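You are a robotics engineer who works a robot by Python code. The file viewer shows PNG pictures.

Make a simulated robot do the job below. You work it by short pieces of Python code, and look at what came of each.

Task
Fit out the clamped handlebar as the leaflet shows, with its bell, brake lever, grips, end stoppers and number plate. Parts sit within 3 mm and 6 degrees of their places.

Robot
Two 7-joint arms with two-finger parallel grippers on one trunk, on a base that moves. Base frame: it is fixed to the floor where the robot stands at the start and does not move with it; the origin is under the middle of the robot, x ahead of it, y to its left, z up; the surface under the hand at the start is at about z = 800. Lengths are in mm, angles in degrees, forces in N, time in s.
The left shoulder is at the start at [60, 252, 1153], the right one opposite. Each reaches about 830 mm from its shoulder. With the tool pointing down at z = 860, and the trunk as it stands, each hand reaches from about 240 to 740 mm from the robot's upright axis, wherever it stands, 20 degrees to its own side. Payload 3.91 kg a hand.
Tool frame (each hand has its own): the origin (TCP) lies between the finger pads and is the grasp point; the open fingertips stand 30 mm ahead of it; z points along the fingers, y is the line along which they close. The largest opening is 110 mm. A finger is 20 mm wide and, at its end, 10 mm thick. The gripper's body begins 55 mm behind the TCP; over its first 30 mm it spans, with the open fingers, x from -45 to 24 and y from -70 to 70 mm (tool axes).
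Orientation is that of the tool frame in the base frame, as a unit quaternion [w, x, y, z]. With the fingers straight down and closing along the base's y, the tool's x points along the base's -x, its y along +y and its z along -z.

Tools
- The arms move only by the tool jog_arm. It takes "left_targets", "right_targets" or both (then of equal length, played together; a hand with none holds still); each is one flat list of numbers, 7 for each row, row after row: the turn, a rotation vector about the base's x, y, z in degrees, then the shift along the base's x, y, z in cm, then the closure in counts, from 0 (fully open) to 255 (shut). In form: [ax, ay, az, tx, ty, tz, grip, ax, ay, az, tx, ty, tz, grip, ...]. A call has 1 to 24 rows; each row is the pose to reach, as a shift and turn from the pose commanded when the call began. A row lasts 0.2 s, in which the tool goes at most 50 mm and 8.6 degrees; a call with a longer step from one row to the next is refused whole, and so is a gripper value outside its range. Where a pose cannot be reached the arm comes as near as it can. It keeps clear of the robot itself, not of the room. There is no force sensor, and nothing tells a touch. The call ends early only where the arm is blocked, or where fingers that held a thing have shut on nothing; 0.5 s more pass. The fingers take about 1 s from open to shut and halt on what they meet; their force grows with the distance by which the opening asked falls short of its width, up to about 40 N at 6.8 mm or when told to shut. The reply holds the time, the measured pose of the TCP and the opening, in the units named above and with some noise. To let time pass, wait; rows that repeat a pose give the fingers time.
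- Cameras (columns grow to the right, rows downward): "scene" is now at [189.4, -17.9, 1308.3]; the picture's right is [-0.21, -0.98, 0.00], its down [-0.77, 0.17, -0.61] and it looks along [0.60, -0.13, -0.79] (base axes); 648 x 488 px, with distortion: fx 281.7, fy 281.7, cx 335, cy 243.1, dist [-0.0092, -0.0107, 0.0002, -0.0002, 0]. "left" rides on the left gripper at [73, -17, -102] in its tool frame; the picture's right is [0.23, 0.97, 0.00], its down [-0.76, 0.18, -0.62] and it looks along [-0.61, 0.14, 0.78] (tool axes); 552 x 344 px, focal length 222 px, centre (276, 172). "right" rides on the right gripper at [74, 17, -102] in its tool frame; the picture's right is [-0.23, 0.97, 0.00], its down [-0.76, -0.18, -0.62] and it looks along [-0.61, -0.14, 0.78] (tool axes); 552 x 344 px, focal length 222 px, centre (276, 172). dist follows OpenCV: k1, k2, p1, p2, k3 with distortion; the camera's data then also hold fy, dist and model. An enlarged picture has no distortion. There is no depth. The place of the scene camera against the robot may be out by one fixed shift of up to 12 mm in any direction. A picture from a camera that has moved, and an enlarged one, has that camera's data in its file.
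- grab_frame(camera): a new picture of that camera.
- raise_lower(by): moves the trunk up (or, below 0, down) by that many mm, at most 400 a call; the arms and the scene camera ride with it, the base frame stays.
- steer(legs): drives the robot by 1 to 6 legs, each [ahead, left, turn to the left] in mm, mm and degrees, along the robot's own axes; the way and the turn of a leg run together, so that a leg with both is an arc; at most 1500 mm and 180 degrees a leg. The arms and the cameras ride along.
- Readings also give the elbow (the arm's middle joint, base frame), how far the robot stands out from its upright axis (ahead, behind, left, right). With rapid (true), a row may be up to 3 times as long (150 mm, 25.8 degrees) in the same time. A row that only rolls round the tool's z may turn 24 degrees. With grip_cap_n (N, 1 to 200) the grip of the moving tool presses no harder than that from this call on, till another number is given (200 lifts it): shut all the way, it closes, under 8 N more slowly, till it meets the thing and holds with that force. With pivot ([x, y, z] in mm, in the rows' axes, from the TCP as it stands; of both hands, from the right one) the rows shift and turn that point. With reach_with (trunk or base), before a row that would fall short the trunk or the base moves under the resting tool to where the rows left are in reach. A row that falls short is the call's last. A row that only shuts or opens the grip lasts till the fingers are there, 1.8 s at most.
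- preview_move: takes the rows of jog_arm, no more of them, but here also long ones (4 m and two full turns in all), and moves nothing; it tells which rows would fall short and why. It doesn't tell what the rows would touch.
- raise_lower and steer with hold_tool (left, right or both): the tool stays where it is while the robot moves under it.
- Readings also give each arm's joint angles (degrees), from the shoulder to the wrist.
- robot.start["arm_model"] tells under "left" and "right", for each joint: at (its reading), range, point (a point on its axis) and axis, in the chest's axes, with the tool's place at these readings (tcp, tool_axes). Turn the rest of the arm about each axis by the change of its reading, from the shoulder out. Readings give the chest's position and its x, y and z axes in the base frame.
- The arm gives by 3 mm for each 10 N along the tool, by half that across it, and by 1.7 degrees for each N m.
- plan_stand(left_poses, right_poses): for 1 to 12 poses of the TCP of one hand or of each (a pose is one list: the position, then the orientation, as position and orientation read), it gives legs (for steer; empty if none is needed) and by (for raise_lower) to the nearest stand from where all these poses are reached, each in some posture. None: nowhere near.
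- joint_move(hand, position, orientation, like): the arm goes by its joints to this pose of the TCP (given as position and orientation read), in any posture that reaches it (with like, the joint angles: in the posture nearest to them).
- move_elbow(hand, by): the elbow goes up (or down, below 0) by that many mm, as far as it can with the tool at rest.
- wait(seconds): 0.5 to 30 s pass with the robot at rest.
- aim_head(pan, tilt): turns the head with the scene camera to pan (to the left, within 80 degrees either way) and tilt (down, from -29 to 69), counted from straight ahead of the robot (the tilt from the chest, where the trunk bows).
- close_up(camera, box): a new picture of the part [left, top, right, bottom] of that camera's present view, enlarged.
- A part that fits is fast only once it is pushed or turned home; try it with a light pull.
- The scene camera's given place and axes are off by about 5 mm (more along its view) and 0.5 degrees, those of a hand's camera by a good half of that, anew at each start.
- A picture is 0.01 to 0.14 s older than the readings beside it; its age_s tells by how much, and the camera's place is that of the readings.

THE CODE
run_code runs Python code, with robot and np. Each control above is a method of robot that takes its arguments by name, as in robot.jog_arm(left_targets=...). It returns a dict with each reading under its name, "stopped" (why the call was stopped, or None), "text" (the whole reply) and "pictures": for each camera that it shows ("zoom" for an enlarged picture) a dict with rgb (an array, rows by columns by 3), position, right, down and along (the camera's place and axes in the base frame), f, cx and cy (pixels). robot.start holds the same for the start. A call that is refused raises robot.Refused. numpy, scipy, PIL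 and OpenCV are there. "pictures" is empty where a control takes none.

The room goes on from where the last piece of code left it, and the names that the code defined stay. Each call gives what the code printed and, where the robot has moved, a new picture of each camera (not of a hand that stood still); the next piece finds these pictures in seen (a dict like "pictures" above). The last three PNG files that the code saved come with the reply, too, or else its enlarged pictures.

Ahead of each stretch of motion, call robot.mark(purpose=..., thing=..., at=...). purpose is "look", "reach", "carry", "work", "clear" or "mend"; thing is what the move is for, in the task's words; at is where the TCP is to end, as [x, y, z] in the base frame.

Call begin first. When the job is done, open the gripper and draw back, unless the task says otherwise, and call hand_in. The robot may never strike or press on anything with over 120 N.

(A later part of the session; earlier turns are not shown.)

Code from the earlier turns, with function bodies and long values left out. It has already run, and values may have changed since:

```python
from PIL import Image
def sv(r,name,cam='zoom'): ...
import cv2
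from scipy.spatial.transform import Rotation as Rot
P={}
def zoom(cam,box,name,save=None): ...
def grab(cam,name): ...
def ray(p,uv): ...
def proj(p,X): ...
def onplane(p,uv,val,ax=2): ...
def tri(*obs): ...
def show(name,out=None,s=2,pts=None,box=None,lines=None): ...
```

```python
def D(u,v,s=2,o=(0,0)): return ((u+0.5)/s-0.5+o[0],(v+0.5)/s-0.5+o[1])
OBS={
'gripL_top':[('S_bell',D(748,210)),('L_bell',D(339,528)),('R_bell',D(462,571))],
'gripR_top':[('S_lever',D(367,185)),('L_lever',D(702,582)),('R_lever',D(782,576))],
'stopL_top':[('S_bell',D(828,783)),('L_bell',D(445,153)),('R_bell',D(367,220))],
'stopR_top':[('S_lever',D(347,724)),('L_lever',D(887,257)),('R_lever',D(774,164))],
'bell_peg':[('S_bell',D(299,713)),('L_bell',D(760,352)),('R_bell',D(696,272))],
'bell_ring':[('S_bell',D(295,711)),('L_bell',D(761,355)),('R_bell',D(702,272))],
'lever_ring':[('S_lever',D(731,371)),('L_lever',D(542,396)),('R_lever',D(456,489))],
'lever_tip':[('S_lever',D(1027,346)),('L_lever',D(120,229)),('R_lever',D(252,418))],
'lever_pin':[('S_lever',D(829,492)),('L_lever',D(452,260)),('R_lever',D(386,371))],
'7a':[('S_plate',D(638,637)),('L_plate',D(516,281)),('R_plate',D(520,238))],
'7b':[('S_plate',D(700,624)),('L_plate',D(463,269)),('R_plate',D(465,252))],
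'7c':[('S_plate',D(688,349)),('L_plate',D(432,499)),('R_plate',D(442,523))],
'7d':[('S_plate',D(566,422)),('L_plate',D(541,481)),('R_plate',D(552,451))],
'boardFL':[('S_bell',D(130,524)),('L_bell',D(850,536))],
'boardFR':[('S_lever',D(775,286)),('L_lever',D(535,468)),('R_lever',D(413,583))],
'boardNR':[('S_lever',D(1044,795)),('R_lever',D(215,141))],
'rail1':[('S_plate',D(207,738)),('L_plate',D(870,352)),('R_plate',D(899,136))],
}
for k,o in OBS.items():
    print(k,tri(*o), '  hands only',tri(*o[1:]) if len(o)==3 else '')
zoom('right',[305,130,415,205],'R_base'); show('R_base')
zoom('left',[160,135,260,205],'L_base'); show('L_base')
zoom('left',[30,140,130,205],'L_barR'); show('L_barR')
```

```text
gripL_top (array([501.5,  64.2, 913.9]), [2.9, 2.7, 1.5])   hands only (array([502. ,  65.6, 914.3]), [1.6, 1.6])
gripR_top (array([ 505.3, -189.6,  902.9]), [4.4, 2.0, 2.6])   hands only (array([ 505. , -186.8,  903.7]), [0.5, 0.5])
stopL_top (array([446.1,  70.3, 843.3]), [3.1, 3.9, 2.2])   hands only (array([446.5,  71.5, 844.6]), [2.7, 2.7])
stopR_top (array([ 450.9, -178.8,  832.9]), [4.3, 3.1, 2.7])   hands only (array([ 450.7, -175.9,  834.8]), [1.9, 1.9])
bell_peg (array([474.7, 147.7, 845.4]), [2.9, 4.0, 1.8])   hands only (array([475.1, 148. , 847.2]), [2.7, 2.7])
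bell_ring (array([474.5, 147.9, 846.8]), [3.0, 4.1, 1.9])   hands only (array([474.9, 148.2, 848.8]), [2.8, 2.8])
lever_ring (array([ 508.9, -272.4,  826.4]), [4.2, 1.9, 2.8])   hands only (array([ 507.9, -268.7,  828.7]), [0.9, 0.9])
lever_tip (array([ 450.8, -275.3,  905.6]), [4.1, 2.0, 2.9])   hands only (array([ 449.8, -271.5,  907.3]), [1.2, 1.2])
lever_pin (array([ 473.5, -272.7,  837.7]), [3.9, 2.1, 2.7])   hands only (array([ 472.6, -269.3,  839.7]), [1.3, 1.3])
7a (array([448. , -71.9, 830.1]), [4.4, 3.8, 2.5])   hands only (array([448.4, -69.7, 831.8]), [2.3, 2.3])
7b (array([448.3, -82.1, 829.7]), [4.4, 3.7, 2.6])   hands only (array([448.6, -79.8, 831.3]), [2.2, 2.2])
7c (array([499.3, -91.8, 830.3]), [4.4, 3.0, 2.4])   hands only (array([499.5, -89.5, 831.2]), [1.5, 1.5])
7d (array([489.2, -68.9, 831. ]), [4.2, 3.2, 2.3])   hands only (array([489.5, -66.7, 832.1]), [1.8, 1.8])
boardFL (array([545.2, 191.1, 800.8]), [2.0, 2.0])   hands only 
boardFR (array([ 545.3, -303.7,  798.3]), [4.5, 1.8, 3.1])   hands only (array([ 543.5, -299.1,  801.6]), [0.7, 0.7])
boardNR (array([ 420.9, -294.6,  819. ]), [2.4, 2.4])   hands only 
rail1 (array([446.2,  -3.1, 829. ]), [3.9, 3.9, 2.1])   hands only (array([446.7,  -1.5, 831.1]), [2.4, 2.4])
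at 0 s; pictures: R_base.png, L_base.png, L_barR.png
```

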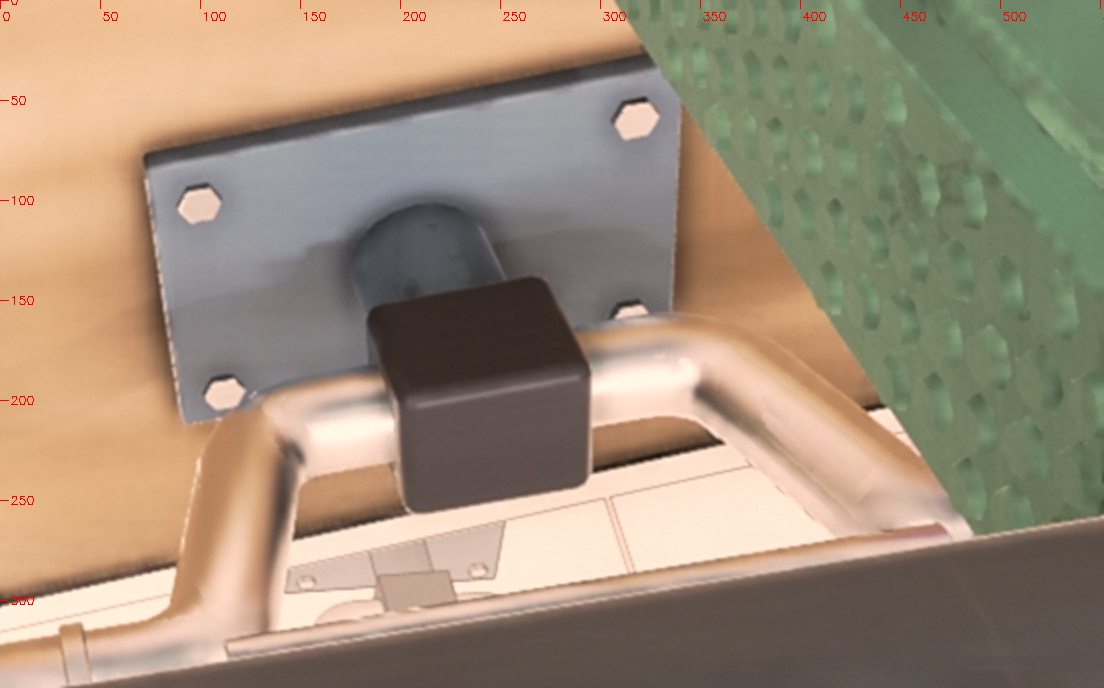

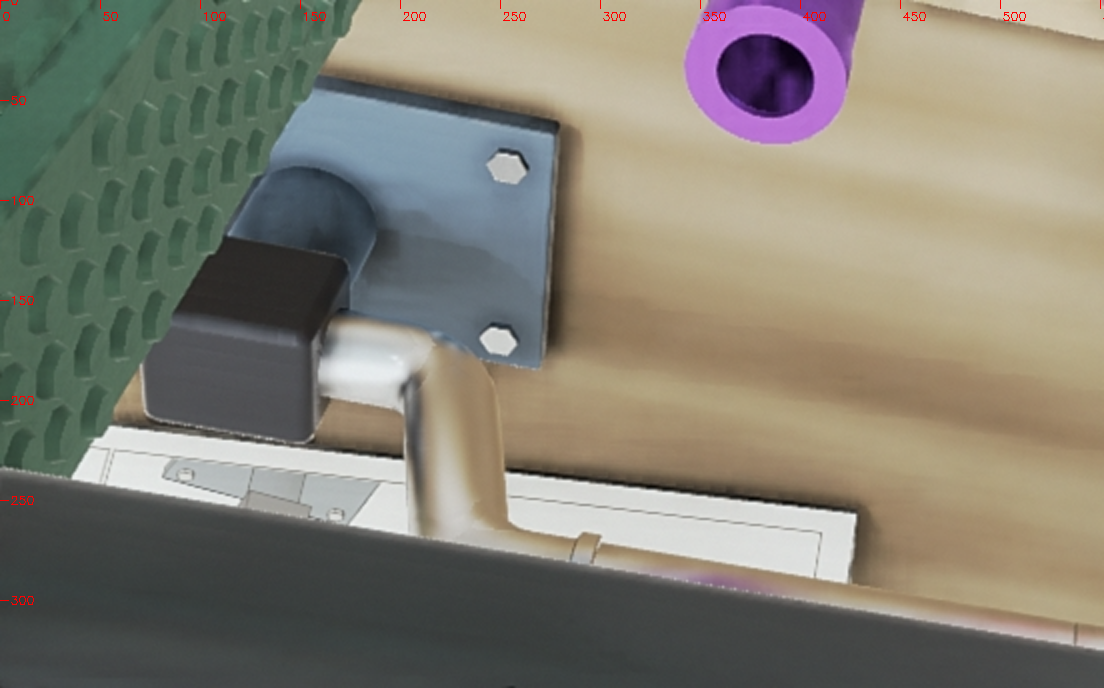

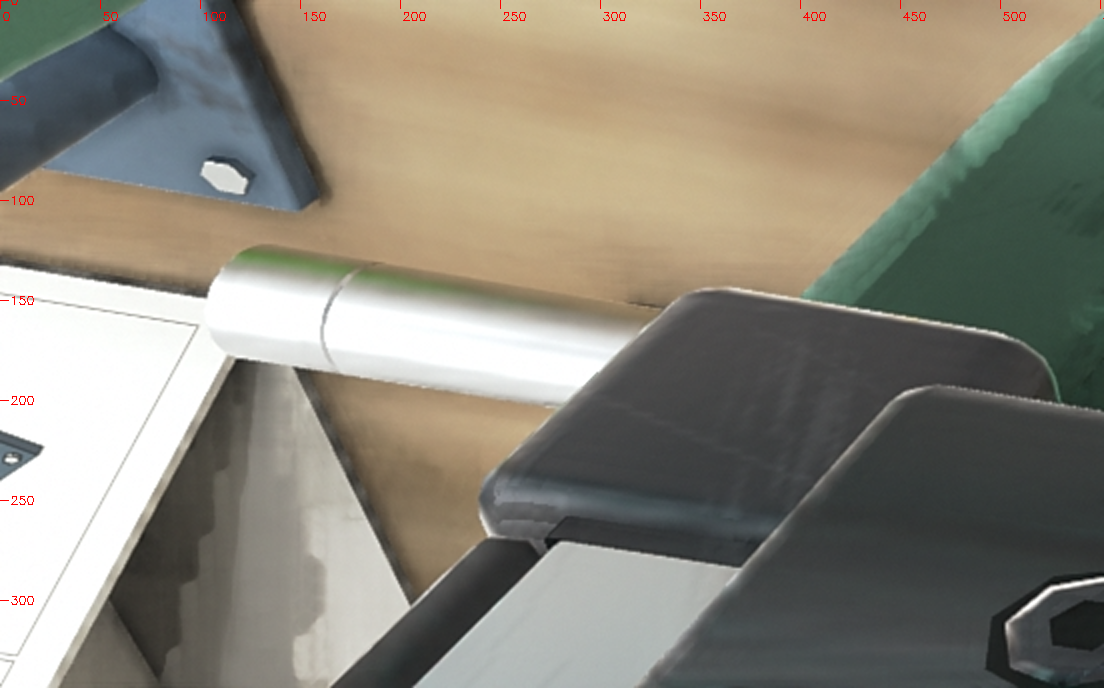

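```python
for n in ['S_bell','L_bell','R_bell','L_plate','R_plate']:
    print(n,{k:(np.round(v,4).tolist() if isinstance(v,np.ndarray) else v) for k,v in P[n].items() if k not in('rgb','read')})
show('left0','a',s=2); show('right0','b',s=2); show('scene0','c',s=2)
r=robot.preview_move(left_targets=[0,0,0,0,0,-1,0]); print(r)
```

```text
S_bell {'position': [189.4, -17.9, 1308.3], 'right': [-0.2124, -0.9772, 0.0], 'down': [-0.7714, 0.1676, -0.6139], 'along': [0.5999, -0.1304, -0.7894], 'f': 1681.9, 'cx': 868.9, 'cy': 49.4, 'age_s': 0.05, 'cam': 'scene'}
L_bell {'position': [275.0, 97.1, 1274.1], 'right': [-0.228, 0.9737, 0.0009], 'down': [0.7618, 0.1779, 0.6229], 'along': [0.6063, 0.1426, -0.7822], 'f': 1016.1, 'cx': 372.3, 'cy': 399.0, 'age_s': 0.041, 'cam': 'left'}
R_bell {'position': [331.4, -133.9, 1207.5], 'right': [0.2273, 0.9738, -0.0004], 'down': [0.7605, -0.1773, 0.6247], 'along': [0.6083, -0.1422, -0.7809], 'f': 692.8, 'cx': -299.4, 'cy': 491.0, 'age_s': 0.041, 'cam': 'right'}
L_plate {'position': [275.0, 97.1, 1274.1], 'right': [-0.228, 0.9737, 0.0009], 'down': [0.7618, 0.1779, 0.6229], 'along': [0.6063, 0.1426, -0.7822], 'f': 1088.7, 'cx': 772.3, 'cy': 575.0, 'age_s': 0.041, 'cam': 'left'}
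R_plate {'position': [331.4, -133.9, 1207.5], 'right': [0.2273, 0.9738, -0.0004], 'down': [0.7605, -0.1773, 0.6247], 'along': [0.6083, -0.1422, -0.7809], 'f': 952.6, 'cx': 22.3, 'cy': 546.1, 'age_s': 0.041, 'cam': 'right'}
{'stopped': None, 'text': 'every row is in reach', 'every row is in reach': '', 'pictures': {}}
at 0 s; pictures: scene, a.png, b.png, c.png
```

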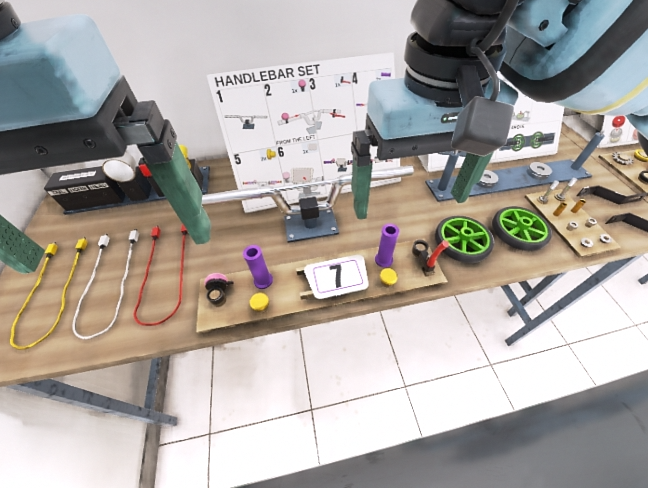

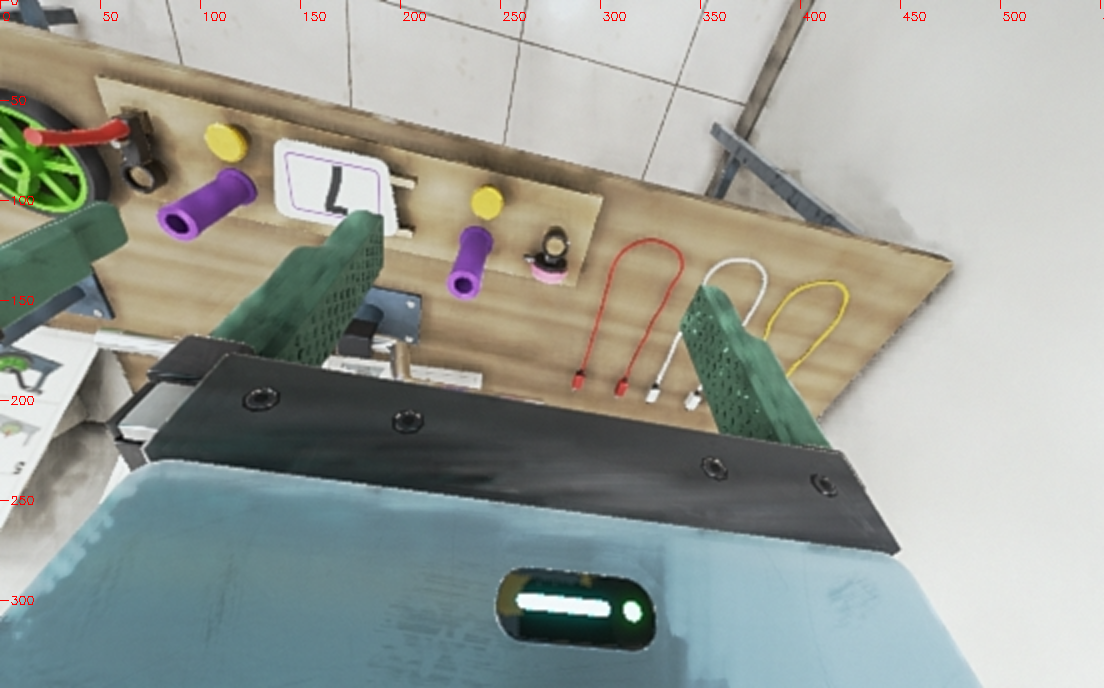

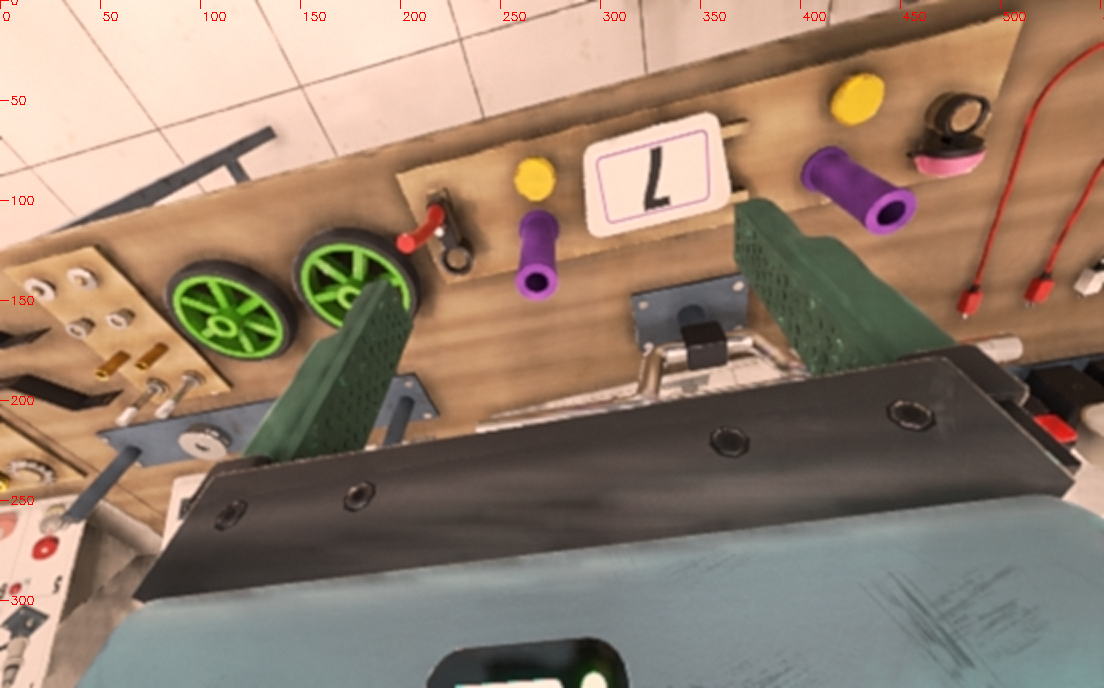

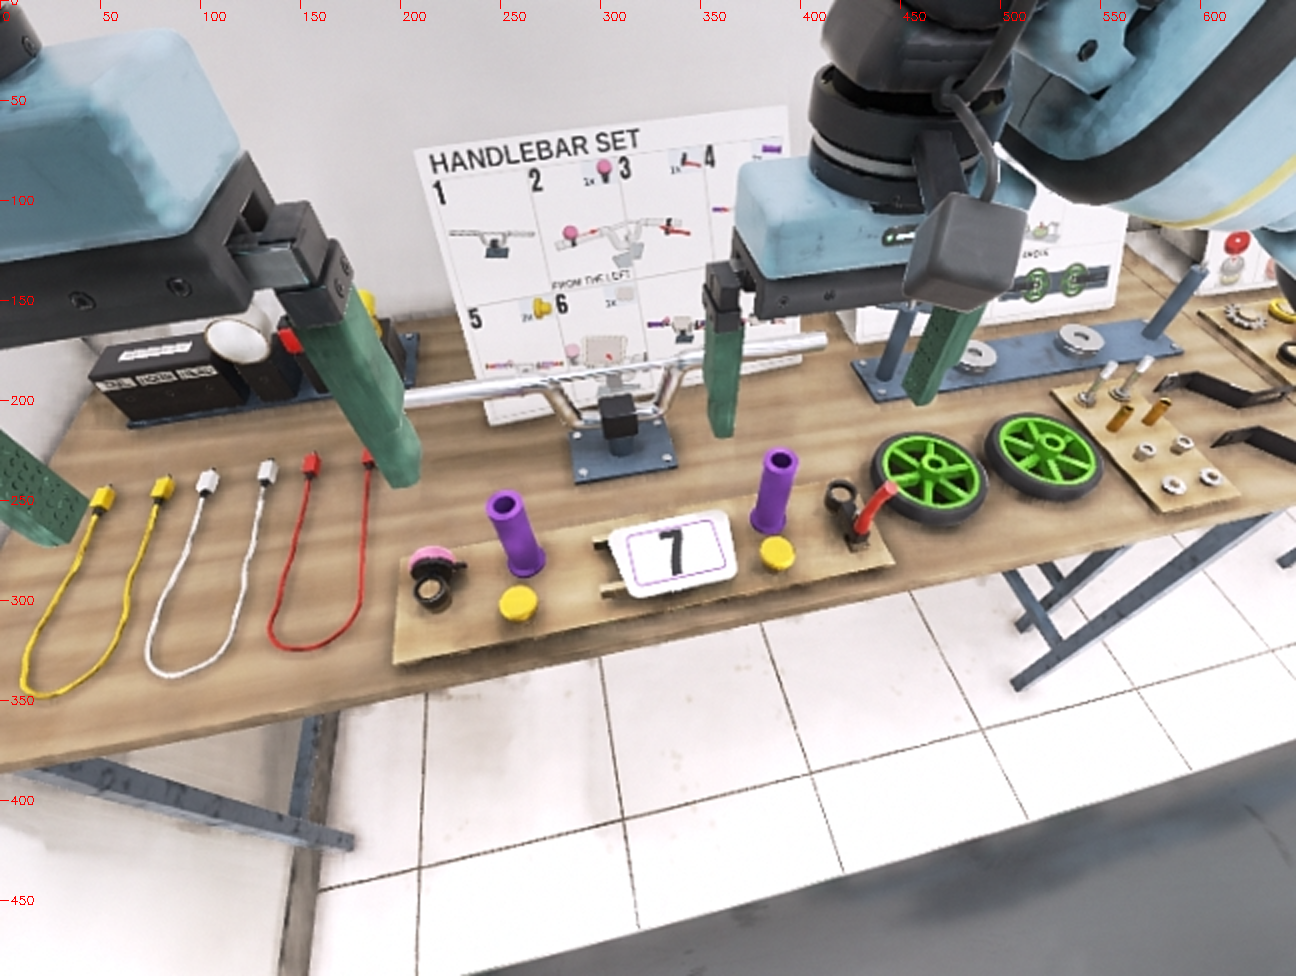

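```python
def patch(cam,uv,name):
    # sharp 6x zoom centred at uv
    W,H=(648,488) if cam=='scene' else (552,344)
    w,h=W/12,H/12
    u=min(max(uv[0],w),W-w); v=min(max(uv[1],h),H-h)
    r=robot.close_up(camera=cam,box=[float(u-w),float(v-h),float(u+w),float(v+h)]); p=r['pictures']['zoom']; p['cam']=cam; P[name]=p
    return p
def mosaic(cam,name,box=None,k=5):
    # high-res undistorted mosaic of the camera's present view
    W,H=(648,488) if cam=='scene' else (552,344)
    base=grab(cam,name+'_raw')
    if box is None: box=[0,0,W,H]
    f=base['f']*k; cx=(base['cx']-box[0])*k; cy=(base['cy']-box[1])*k
    Wo,Ho=int((box[2]-box[0])*k),int((box[3]-box[1])*k)
    out=np.zeros((Ho,Wo,3),np.float32); wt=np.zeros((Ho,Wo),np.float32)
    w,h=W/k,H/k
    nx=max(1,int(np.ceil((box[2]-box[0]-w)/(w*0.9)-1e-6))+1); ny=max(1,int(np.ceil((box[3]-box[1]-h)/(h*0.9)-1e-6))+1)
    for x0 in np.linspace(box[0],max(box[0],box[2]-w),nx):
        for y0 in np.linspace(box[1],max(box[1],box[3]-h),ny):
            x1=min(x0,W-w);y1=min(y0,H-h)
            p=robot.close_up(camera=cam,box=[float(x1),float(y1),float(x1+w),float(y1+h)])['pictures']['zoom']
            s=f/p['f']
            M=np.array([[s,0,cx-0.5-s*(p['cx']-0.5)],[0,s,cy-0.5-s*(p['cy']-0.5)]])
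            m=np.minimum.outer(np.minimum(np.arange(H),np.arange(H)[::-1]),np.minimum(np.arange(W),np.arange(W)[::-1])).astype(np.float32)+0.01
            m=np.minimum(m,30)
            mw=cv2.warpAffine(m,M,(Wo,Ho)); out+=cv2.warpAffine(p['rgb'].astype(np.float32),M,(Wo,Ho),borderMode=cv2.BORDER_REPLICATE)*mw[...,None]; wt+=mw
    q=dict(rgb=(out/np.maximum(wt,1e-6)[...,None]).clip(0,255).astype(np.uint8),f=f,cx=cx-0.5,cy=cy-0.5,cam=cam)
    for kk in('position','right','down','along'): q[kk]=np.array(p[kk],float)
    P[name]=q; return q
import time
t=time.time()
for c in('scene','left','right'): mosaic(c,c[0].upper()+'0'); print(time.time()-t, P[c[0].upper()+'0']['rgb'].shape)
show('L0','a',s=0.5);show('R0','b',s=0.5);show('S0','c',s=0.4)
```

```text
38.95968270301819 (2440, 3240, 3)
57.05283236503601 (1720, 2760, 3)
77.28161430358887 (1720, 2760, 3)
at 0 s; pictures: a.png, b.png, c.png
```

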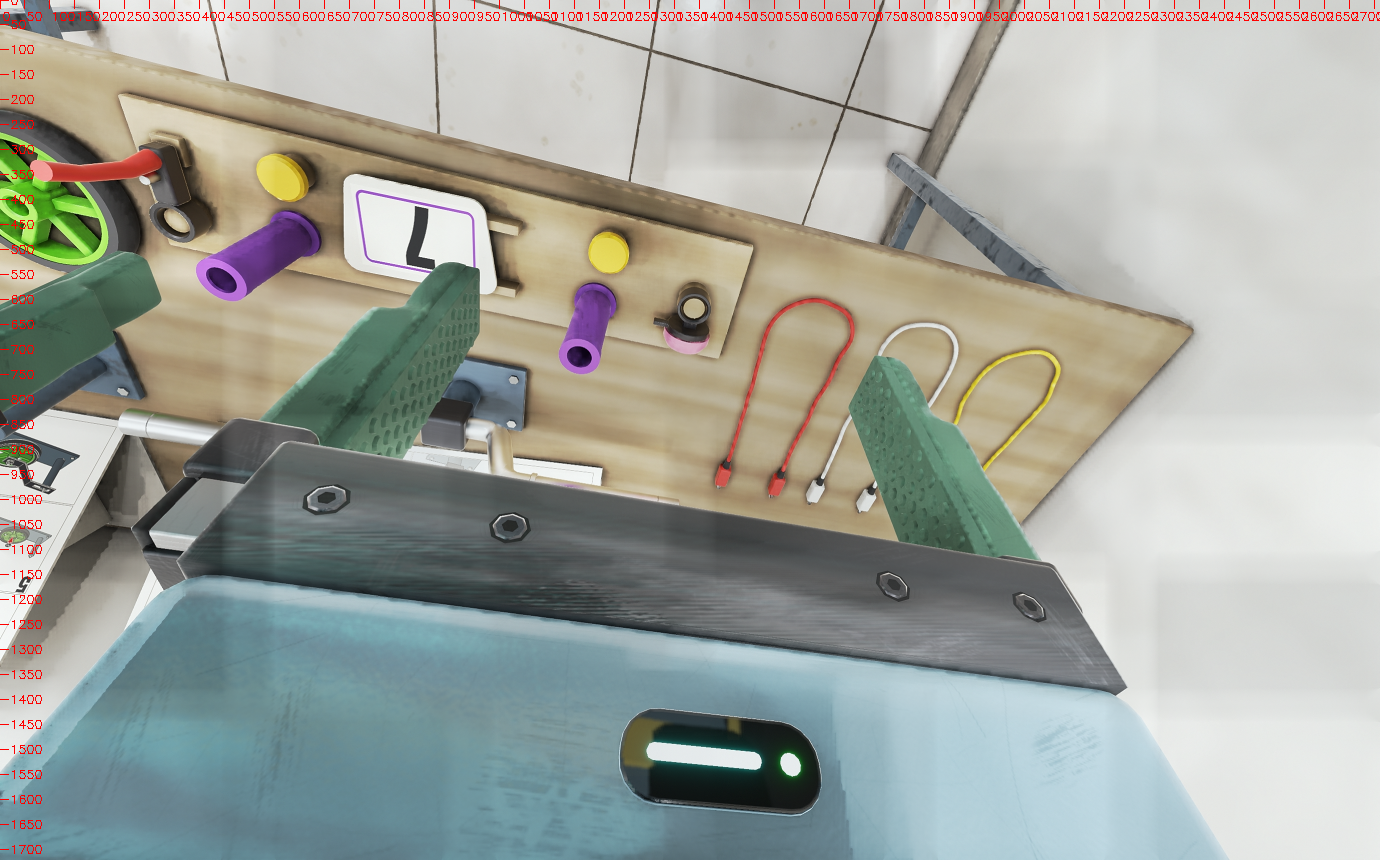

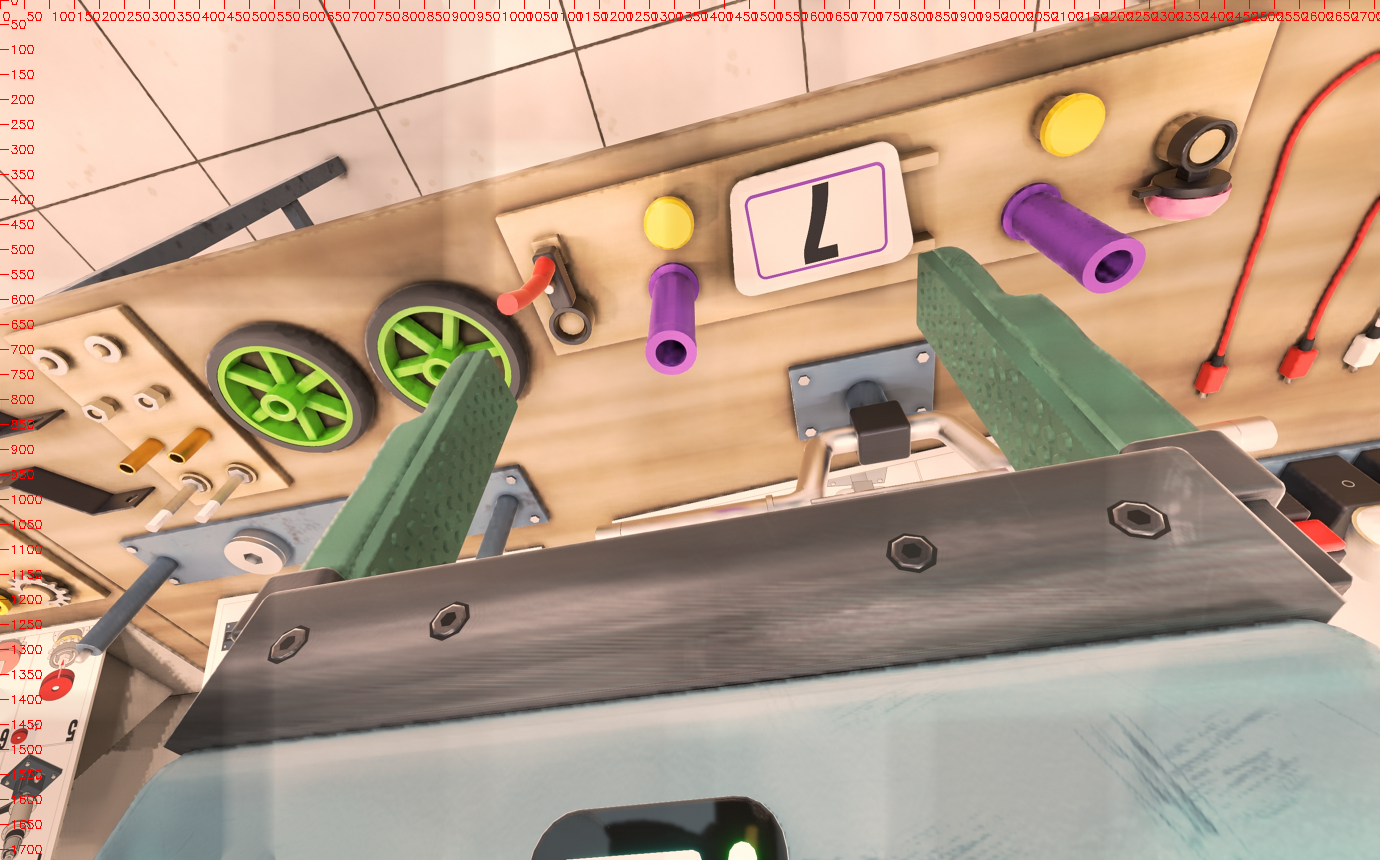

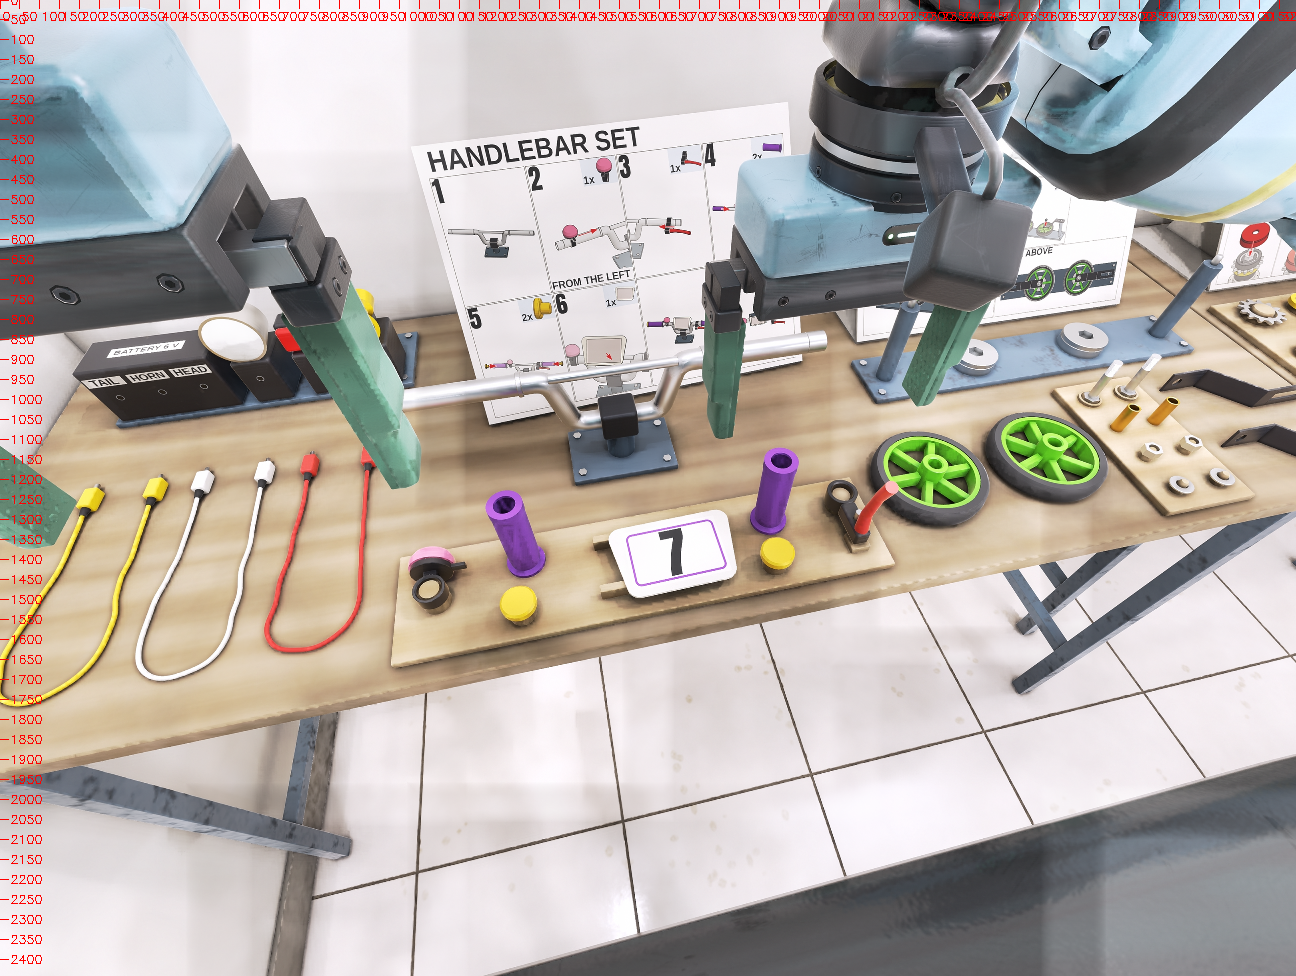

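```python
def sheet(items,out='a',r=30,s=3,cols=7):
    tiles=[]
    for lab,pic,uv in items:
        im=P[pic]['rgb']; 
        M=np.array([[s,0,r*s-s*uv[0]],[0,s,r*s-s*uv[1]]],float)
        t=cv2.warpAffine(im,M,(2*r*s,2*r*s),flags=cv2.INTER_CUBIC)
        c=r*s
        for a,b in(((c-14,c),(c-4,c)),((c+4,c),(c+14,c)),((c,c-14),(c,c-4)),((c,c+4),(c,c+14))): cv2.line(t,a,b,(0,255,0),1)
        t[c,c]=(255,0,0)
        cv2.putText(t,f'{len(tiles)} {lab} {pic}',(2,12),0,0.42,(255,0,0),1); t[-1]=0;t[:,-1]=0
        tiles.append(t)
    while len(tiles)%cols: tiles.append(np.zeros_like(tiles[0]))
    Image.fromarray(np.vstack([np.hstack(tiles[i:i+cols]) for i in range(0,len(tiles),cols)])).save(out+'.png')
it=[]
for lab,uv in [('s-2',(326,499)),('s-1',(509,527)),('s+1',(893,586)),('s+2',(1030,606)),('t1',(651,51)),('t0',(846,106)),('f+-',(478,266)),('f--',(479,329)),('f++',(876,358)),('f-+',(850,408)),('bNL',(513,380)),('bFL',(511,424)),('w1',(122,391)),('boardNL',(753,246)),('boardNR',(119,95)),('leafBL',(602,468)),('Rf-+',(161,299))]: it.append([lab,'L0',D(*uv,s=0.5)])
for lab,uv in [('s-2',(289,644)),('s-1',(449,620)),('s+1',(912,553)),('s+2',(1139,519)),('t5',(198,161)),('t4',(377,108)),('t3',(576,49)),('f+-',(488,351)),('f--',(517,405)),('f++',(918,256)),('f-+',(918,322)),('bNL',(922,357)),('bNR',(803,380)),('bFR',(810,432)),('w1',(535,519)),('w2',(510,480)),('w3',(132,549)),('boardNL',(1278,22))]: it.append([lab,'R0',D(*uv,s=0.5)])
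for lab,uv in [('Ls-2',(171,283)),('Ls-1',(65,295)),('Rs+2',(783,301)),('Rs+1',(830,295)),('t0',(417,872)),('t1',(623,820)),('t2',(812,774)),('t3',(985,731)),('t4',(1144,692)),('t5',(1291,656)),('bNL',(583,472)),('bNR',(667,457)),('bFR',(657,422)),('bFL',(577,435)),('w1',(863,364)),('w2',(881,390)),('w3',(1183,345)),('boardNL',(391,662)),('leafBL',(489,425))]: it.append([lab,'S0',D(*uv,s=0.4)])
sheet(it[:35],'a');sheet(it[35:],'b')
for lab,pic,uv in it:
    if lab[0]=='t': print(lab,pic,onplane(pic,uv,0))
```

```text
t1 L0 [381.99  47.85   0.  ]
t0 L0 [382.66 446.09   0.  ]
t5 R0 [  373.53 -1159.86     0.  ]
t4 R0 [ 372.05 -755.74    0.  ]
t3 R0 [ 370.46 -353.4     0.  ]
t0 S0 [369.03 438.77   0.  ]
t1 S0 [370.52  38.46   0.  ]
t2 S0 [ 368.94 -363.84    0.  ]
t3 S0 [ 369.05 -766.53    0.  ]
t4 S0 [  368.13 -1168.62     0.  ]
t5 S0 [  367.1  -1571.43     0.  ]
at 0 s; pictures: a.png, b.png
```

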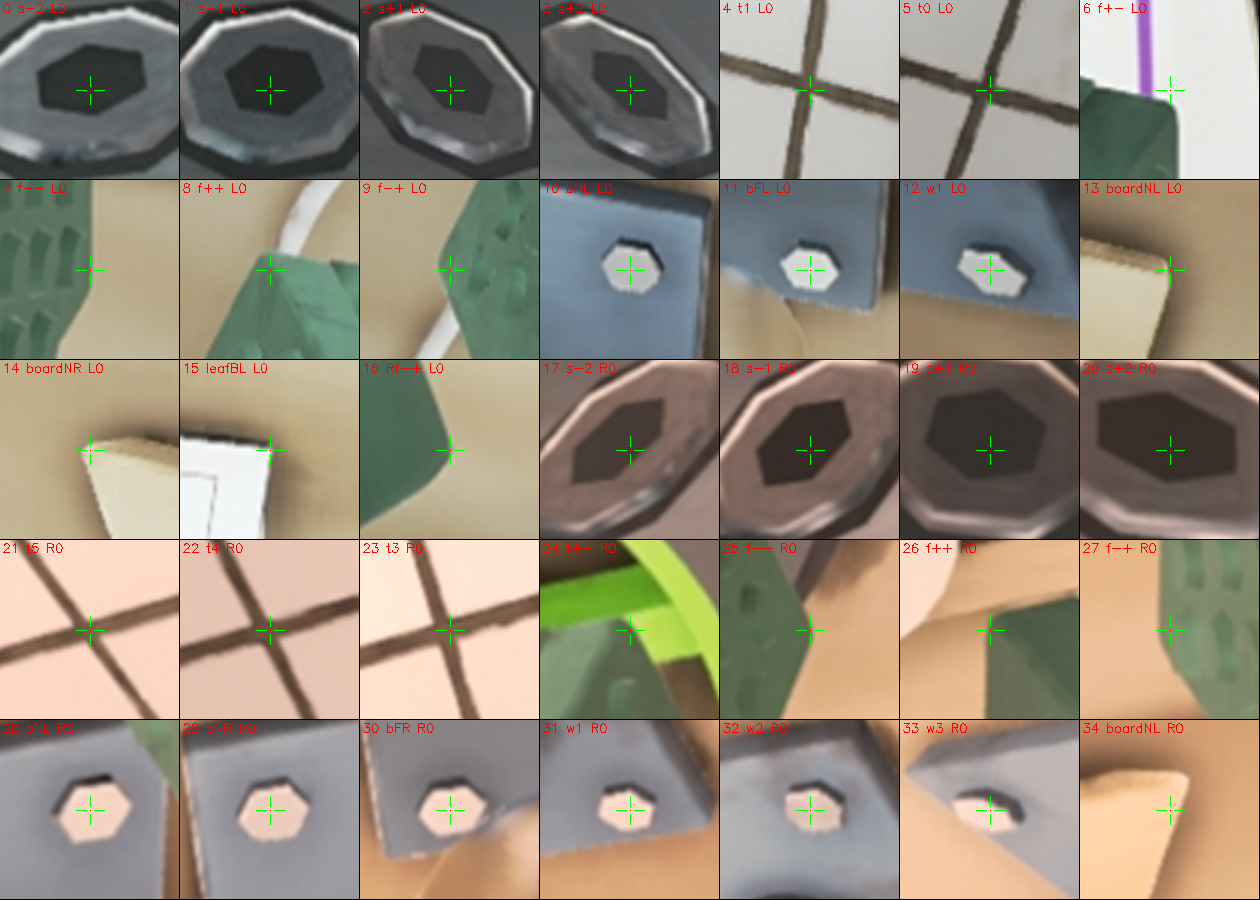

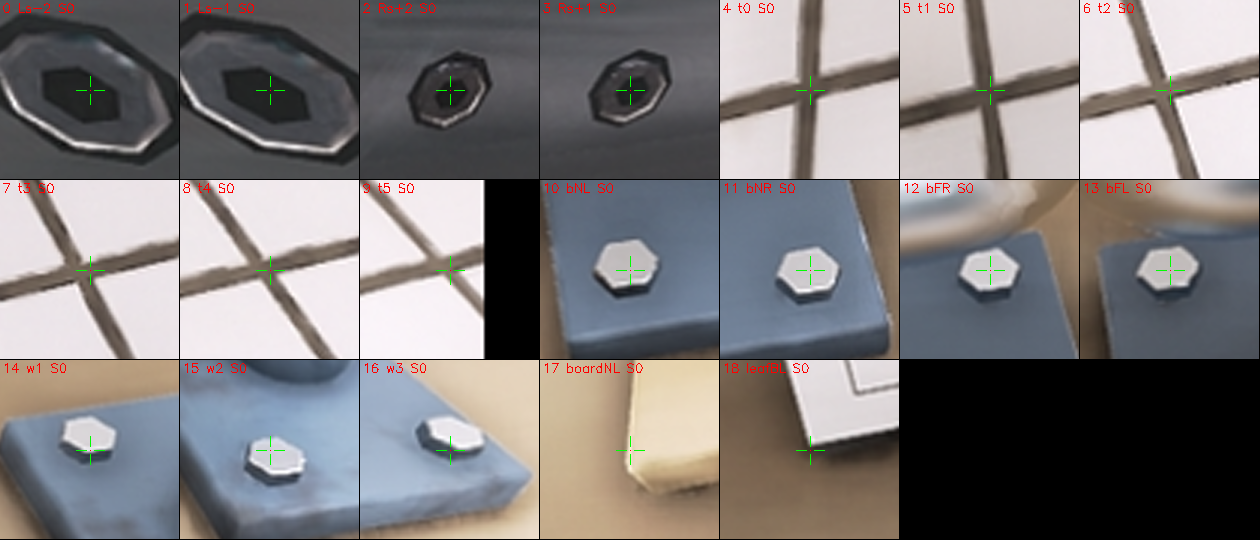

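```python
from scipy.optimize import least_squares
cor={0:(1.5,-10),1:(4,-8),2:(3,-9),3:(0,-6),4:(-1,1),5:(-6,2),6:(6,10),7:(2,17),8:(-8,-18),9:(-12,-2),10:(1,-2),11:(-1,0),12:(2,3),13:(0,2),14:(-10,2),15:(2,-6),17:(-12,-8),18:(-6,-7),19:(-6,-15),20:(-3,-13),21:(-3,-1),22:(-6,-1),23:(-6,2),24:(-1,-16),25:(1,-3),26:(-4,-17),27:(-10,17),28:(5,3),29:(5,4),30:(3,2),31:(-3,2),32:(3,3),33:(-6,5),
35:(-10,5),36:(-7,5),37:(0,0),38:(0,-3),39:(-3,2),40:(-5,7),41:(-8,3),42:(-8,2),43:(-3,-1),44:(-3,0),45:(-4,-8),46:(-1,-2),47:(-1,-2),48:(-2,-5),49:(-1,-14),50:(6,6),51:(4,-17),53:(0,-5)}
TOOLOBS=[] # (pic, hand, label, uv)
OBS.pop('boardFL',None);OBS.pop('boardFR',None);OBS.pop('boardNR',None)
for i,(lab,pic,uv) in enumerate(it):
    if i not in cor or lab.startswith('board'): continue
    uv=(uv[0]+cor[i][0]/3,uv[1]+cor[i][1]/3)
    if pic=='R0' and lab[0]=='t': lab='t'+str(int(lab[1])-1)
    if lab[0] in 'sf': TOOLOBS.append((pic,P[pic]['cam'],lab,uv))
    elif lab[0] in 'LR': TOOLOBS.append((pic,'left' if lab[0]=='L' else 'right',lab[1:],uv))
    else: OBS.setdefault(lab,[]).append((pic,uv))
Rdown=np.diag([-1.,1,-1])
pose0={'left':(np.array([347.7,114.9,1172.2]),Rdown),'right':(np.array([405.2,-150.1,1104.6]),Rdown)}
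for p in P.values():
    p.setdefault('tool',pose0)
def given(p):
    if 'g' not in p:
        R=np.array([p['right'],p['down'],p['along']]).T; U,_,V=np.linalg.svd(R); p['g']=(np.array(p['position'],float),U@V)
    return p['g']
CAL={c:np.zeros(6) for c in('scene','left','right')}
def campose(p,cal):
    o,R=given(p); d=cal[p['cam']]
    return o+R@d[:3], R@Rot.from_rotvec(np.radians(d[3:])).as_matrix()
def applycal():
    for p in P.values():
        o,R=campose(p,CAL); p['position']=o; p['right'],p['down'],p['along']=R.T
def pj(p,cp,X):
    d=cp[1].T@(X-cp[0]); return np.array([p['cx']+p['f']*d[0]/d[2],p['cy']+p['f']*d[1]/d[2]])
SAMEZ=[('gripL_top','gripR_top'),('stopL_top','stopR_top'),('bNL','bNR'),('bNL','bFL'),('bFL','bFR'),('w1','w2'),('w1','w3')]
def BA(verbose=True):
    global CAL,PT,TG
    names=list(OBS); cams=list(CAL)
    X0=[]
    for n in names:
        X0.append(tri(*OBS[n])[0] if len(OBS[n])>1 and not(n[0]=='t' and n[1].isdigit()) else onplane(*OBS[n][0],0))
    x0=np.concatenate([np.concatenate([CAL[c] for c in cams]),[24,25,45,-62,10,30,55],np.ravel(X0)])
    nc=6*len(cams)
    pics=set(o[0] for n in names for o in OBS[n])|set(o[0] for o in TOOLOBS)
    def res(x,lab=None):
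        cal={c:x[6*i:6*i+6] for i,c in enumerate(cams)}; g=x[nc:nc+7]; X=dict(zip(names,x[nc+7:].reshape(-1,3)))
        cp={n:campose(P[n],cal) for n in pics}; r=[]
        def add(l,v):
            r.append(np.atleast_1d(v))
            if lab is not None: lab.append((l,np.round(v,1)))
        for c in cams: add('prior'+c,cal[c]/([7,7,9,.5,.5,.5] if c[0]=='s' else [3,3,4,.3,.3,.3]))
        add('g',(g[4:]-[10,30,55])/[1,.5,.5])
        for n in names:
            for pic,uv in OBS[n]:
                p=P[pic]; dist=np.linalg.norm(X[n]-cp[pic][0]); add(n+pic,(pj(p,cp[pic],X[n])-uv)/p['f']/np.hypot(0.0007,0.15/dist))
            if n[0]=='t' and n[1].isdigit(): add(n,X[n][2]/1.)
        for a,b in SAMEZ: add(a+b,(X[a][2]-X[b][2])/0.2)
        for i in range(4): add('tile',(X[f't{i}']-2*X[f't{i+1}']+X[f't{i+2}'])/1.5)
        for pic,hand,l,uv in TOOLOBS:
            p=P[pic]; t,R=p['tool'][hand]; sg=lambda ch:1 if ch=='+' else -1
            if l[0]=='s': q=np.array([g[0],sg(l[1])*g[int(l[2])],g[3]]); sd=0.08
            else: q=np.array([sg(l[1])*g[4],sg(l[2])*g[6],g[5]]); sd=0.4
            if p['cam']!=hand: sd=0.5
            W=t+R@q; add(l+pic,(pj(p,cp[pic],W)-uv)/p['f']*np.linalg.norm(W-cp[pic][0])/sd)
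        return np.concatenate(r)
    s=least_squares(res,x0,loss='soft_l1',f_scale=2,x_scale='jac')
    CAL={c:s.x[6*i:6*i+6] for i,c in enumerate(cams)}; TG=s.x[nc:nc+7]; PT=dict(zip(names,s.x[nc+7:].reshape(-1,3)))
    C=np.sqrt(np.diag(np.linalg.inv(s.jac.T@s.jac))); applycal()
    lab=[];res(s.x,lab)
    print('cost',s.cost,len(s.fun)-len(x0)); 
    for i,c in enumerate(cams): print(c,CAL[c],C[6*i:6*i+6])
    print('TG',TG); print([(l,v) for l,v in lab if np.max(np.abs(v))>2])
    if verbose:
        for n,sd in zip(names,C[nc+7:].reshape(-1,3)): print(n,PT[n],sd)
BA()
```

```text
cost 21.388258373259234 119
scene [-2.6   0.01  3.38  0.07 -0.28  0.15] [0.41 0.77 1.07 0.14 0.07 0.05]
left [ 2.86  1.16 -7.52  0.15  0.2  -0.22] [0.17 0.51 1.12 0.13 0.05 0.04]
right [-1.63  0.3   5.77 -0.03  0.06  0.36] [0.17 0.5  1.11 0.15 0.07 0.05]
TG [ 22.94  25.13  45.81 -63.4    9.6   29.98  55.45]
[]
gripL_top [508.49  67.32 905.05] [0.86 0.39 1.32]
gripR_top [ 504.83 -187.61  905.04] [0.82 0.45 1.32]
stopL_top [450.87  73.44 834.39] [0.94 0.4  1.37]
stopR_top [ 451.32 -177.06  834.42] [0.89 0.44 1.37]
bell_peg [481.65 153.84 833.7 ] [1.02 0.48 1.43]
bell_ring [481.39 154.03 835.26] [1.01 0.48 1.43]
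lever_ring [ 505.83 -266.64  833.8 ] [1.04 0.78 1.74]
lever_tip [ 447.07 -267.55  914.96] [0.82 0.67 1.51]
lever_pin [ 470.55 -266.59  845.82] [0.95 0.75 1.68]
7a [450.71 -71.19 826.33] [0.92 0.34 1.46]
7b [450.78 -81.43 826.4 ] [0.92 0.34 1.46]
7c [502.32 -91.15 826.6 ] [0.99 0.39 1.54]
7d [492.66 -68.15 826.46] [0.97 0.36 1.51]
rail1 [450.13  -1.62 822.43] [0.95 0.35 1.45]
t1 [374.89  48.99  -0.05] [2.73 0.87 0.7 ]
t0 [374.48 448.56  -0.17] [2.8  1.05 0.91]
bNL [612.82  -2.42 809.44] [1.18 0.46 1.63]
bFL [671.06  -2.44 809.44] [1.4  0.54 1.64]
w1 [ 721.82 -393.78  808.2 ] [1.88 1.54 2.26]
leafBL [715.95 101.93 803.99] [3.36 0.66 3.57]
t4 [  373.78 -1150.93     0.06] [2.91 1.84 0.68]
t3 [ 374.09 -751.32    0.07] [2.84 1.33 0.69]
t2 [ 374.49 -351.4     0.03] [2.8  0.99 0.7 ]
bNR [ 612.94 -100.76  809.45] [1.21 0.51 1.64]
bFR [ 671.12 -100.74  809.45] [1.39 0.56 1.65]
w2 [ 664.   -394.12  808.2 ] [1.73 1.42 2.27]
w3 [ 663.54 -843.47  808.2 ] [1.75 3.39 2.27]
t5 [  373.18 -1550.2     -0.12] [3.1  2.63 0.88]
at 0 s; pictures: none, as the robot has not moved
```

```python
def linedist(pic,uv,c,a):
    o,d=ray(pic,uv); n=np.cross(d,a); n/=np.linalg.norm(n); return (o-c)@n
def fitcyl(E,c0,a,r0,free):
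    def f(x):
        c=np.array(c0,float); c[free]=x[:len(free)]
        return [abs(linedist(p,uv,c,np.array(a,float)))-x[-1] for p,uv in E]
    s=least_squares(f,list(np.array(c0)[free])+[r0]); return s.x,s.fun
E=[('S_barL',D(*u)) for u in[(215,422),(640,361),(868,329),(210,560),(680,493),(890,461)]]+[('S_barR',D(*u)) for u in[(497,428),(870,380),(975,366),(494,557),(880,505)]]+[('L_barR',D(*u)) for u in[(380,263),(630,303),(300,369),(550,406)]]+[('L_base',D(*u)) for u in[(700,561),(850,583)]]+[('R_base',D(20,642))]
print(onplane('S_barL',D(660,428),642,0))
print(fitcyl(E,[642,0,930],[0,1,0],11,[0,2]))
print(fitcyl(E,[642,0,930],[0,1,0],11,[2]))
show('R0','a',s=4,box=(2380,790,2640,960))
show('L0','b',s=3,box=(950,900,1400,1060))
```

```text
[642.    82.73 923.81]
(array([637.24, 928.07,  10.84]), array([ 0.06,  0.08, -0.02, -0.21,  0.2 ,  0.06,  0.54, -0.37, -0.55,
       -0.53,  0.35, -0.03,  0.35,  0.44, -0.18, -0.36,  0.35, -0.18]))
(array([923.85,  11.01]), array([ 0.15,  0.17,  0.07, -0.4 ,  0.02, -0.13,  0.63, -0.29, -0.47,
       -0.73,  0.17,  0.2 ,  0.58,  0.16, -0.47, -0.14,  0.58, -0.1 ]))
at 0 s; pictures: a.png, b.png
```

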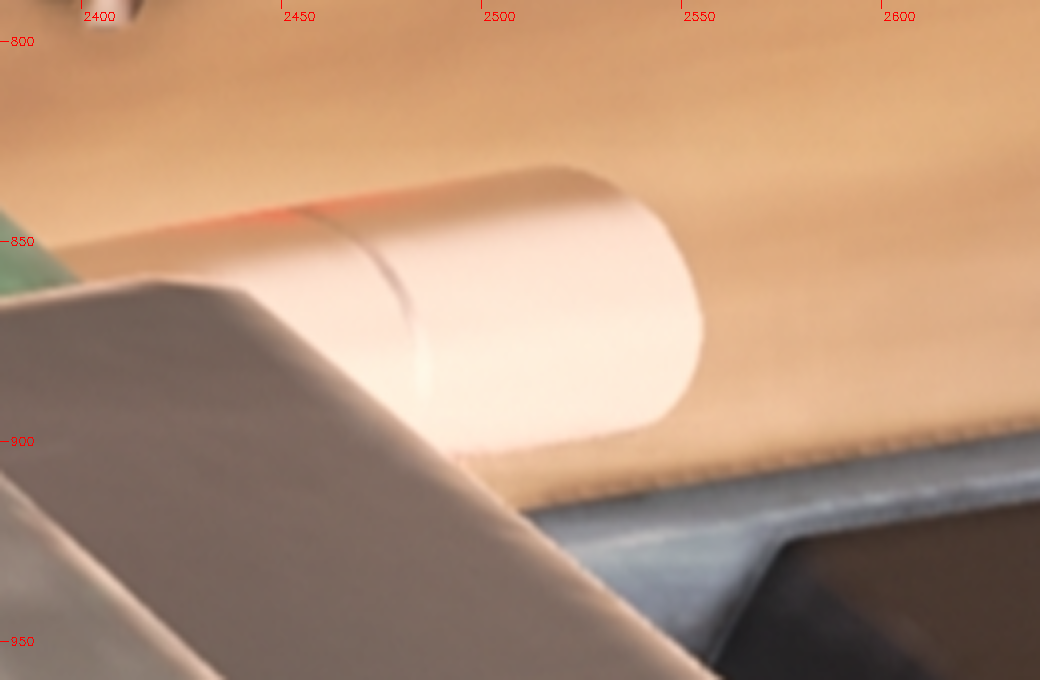

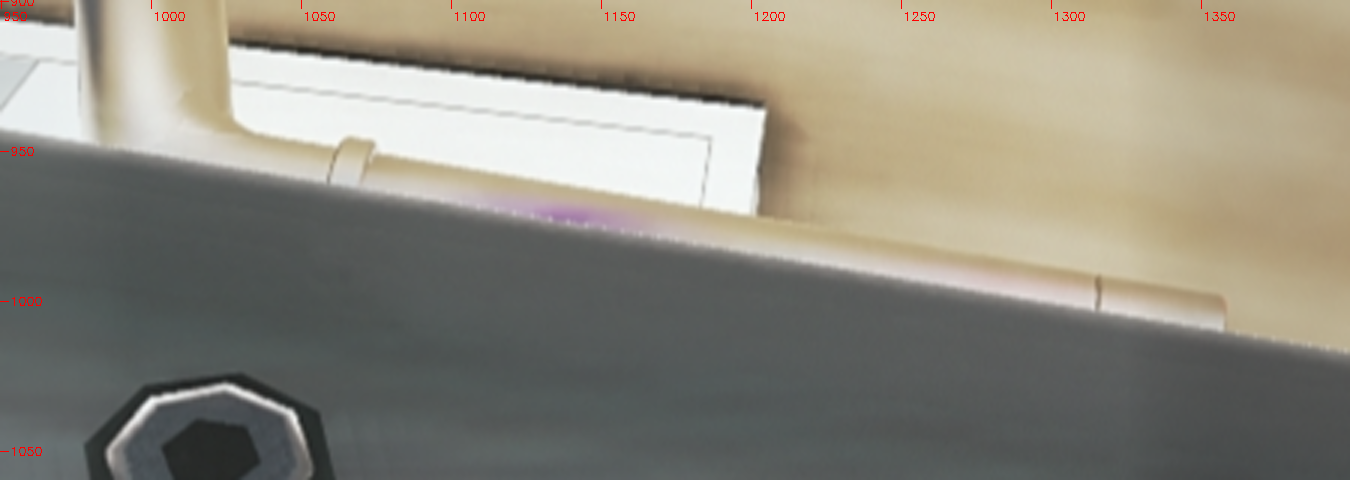

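```python
def oncyl(pic,uv,c,a,r):
    o,d=ray(pic,uv); a=np.array(a,float); M=np.eye(3)-np.outer(a,a); oo=M@(o-c); dd=M@d
    A=dd@dd;B=oo@dd;C=oo@oo-r*r; disc=max(B*B-A*C,0); return o+d*(-B-np.sqrt(disc))/A
c=np.array([642,0,923.9]);ay=[0,1,0]
print('Lend',oncyl('R0',D(703,330,4,(2380,790)),c,ay,11),oncyl('L0',D(1225,315,3,(950,900)),c,ay,11),'groove',oncyl('R0',D(410,315,4,(2380,790)),c,ay,11),oncyl('L0',D(1099,295,3,(950,900)),c,ay,11))
print('Rend',oncyl('S_barR',D(1000,430),c,ay,11),oncyl('L_barR',D(205,310),c,ay,11),'groove',oncyl('S_barR',D(893,440),c,ay,11),oncyl('L_barR',D(324,320),c,ay,11))
print('collarL',oncyl('S_barL',D(875,390),c,ay,12.5),oncyl('S_barL',D(904,390),c,ay,12.5),oncyl('L_base',D(575,550),c,ay,12.5),oncyl('L_base',D(595,550),c,ay,12.5))
print('collarR',oncyl('R_base',D(62,650),c,ay,12.5),oncyl('R_base',D(85,650),c,ay,12.5))
Ex=[('S_barM',D(*u)) for u in[(195,273),(600,212),(965,159),(200,328),(600,268),(972,213)]]+[('R_base',D(*u)) for u in[(230,639),(940,524)]]
print(fitcyl(Ex,[642,0,924],ay,5,[0,2]),fitcyl(Ex,[642,0,924],ay,5,[2]))
print(oncyl('S_barM',D(192,300),c,ay,5),oncyl('S_barM',D(974,186),c,ay,5))
def circ(c,a,r,n=48):
    a=np.array(a,float);a/=np.linalg.norm(a); u=np.cross(a,[1,0,0] if abs(a[0])<.9 else [0,1,0]);u/=np.linalg.norm(u);v=np.cross(a,u)
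    t=np.linspace(0,2*np.pi,n+1)[:,None]; return np.array(c,float)+r*(np.cos(t)*u+np.sin(t)*v)
Z=[0,0,1];Xa=[1,0,0]
def rad(pic,uv,c): return np.linalg.norm((onplane(pic,uv,c[2])-c)[:2]).round(1)
g=PT['gripL_top'];print('grip',rad('S_bell',D(637,225),g),rad('S_bell',D(860,195),g),rad('S_bell',D(681,220),g),rad('S_bell',D(814,200),g))
g=PT['stopL_top'];print('stop',rad('S_bell',D(733,795),g),rad('S_bell',D(923,770),g),rad('S_bell',D(722,805),g-[0,0,2]))
g=PT['bell_ring'];print('bell ring',rad('S_bell',D(197,730),g),rad('S_bell',D(393,695),g),rad('S_bell',D(214,725),g),rad('S_bell',D(377,697),g),rad('S_bell',D(238,725),PT['bell_peg']))
g=PT['lever_ring'];print('lever ring',rad('S_lever',D(641,365),g),rad('S_lever',D(822,378),g),rad('S_lever',D(664,368),g),rad('S_lever',D(800,378),g))
b=PT['bell_ring'];gl=PT['gripL_top'];st=PT['stopL_top']
lines=[circ(b,Z,16),circ(b-[0,0,14],Z,16),circ([b[0],b[1],806],Z,15),circ(b+[21,0,-7],Xa,21),circ(b+[28,0,-7],Xa,21),circ(b+[29,0,-7],Xa,22.5),circ(gl,Z,16.5),circ([gl[0],gl[1],806],Z,20),circ([gl[0],gl[1],809],Z,20),circ(st-[0,0,2],Z,17),circ(st-[0,0,8],Z,17),circ([st[0],st[1],806],Z,13)]
for n in('S_bell','L_bell','R_bell'): show(n,lines=lines)
```

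```text
Lend [637.22 175.33 933.81] [631.02 175.61 923.2 ] groove [633.39 155.38 930.75] [631.01 155.94 923.43]
Rend [ 632.89 -278.88  930.06] [ 636.41 -278.33  933.37] groove [ 633.46 -258.97  930.83] [ 634.96 -258.63  932.35]
collarL [633.14  45.78 932.72] [632.68  41.19 932.23] [629.5   41.19 924.09] [629.53  45.39 923.03]
collarR [ 629.52 -148.73  924.69] [ 629.62 -144.31  925.6 ]
(array([626.05, 938.56,   4.42]), array([-0.28,  0.12,  0.16,  0.18, -0.04, -0.12,  0.18, -0.19])) (array([924.86,   4.75]), array([-0.29,  0.11,  0.16, -0.14, -0.37, -0.45,  0.69,  0.29]))
[638.81  14.59 927.75] [ 638.84 -119.15  927.77]
grip 16.1 16.3 9.7 9.6
stop 14.7 14.2 16.8
bell ring 14.8 14.8 12.3 12.3 9.4
lever ring 15.8 15.6 11.9 11.7
at 0 s; pictures: S_bell.png, L_bell.png, R_bell.png
```

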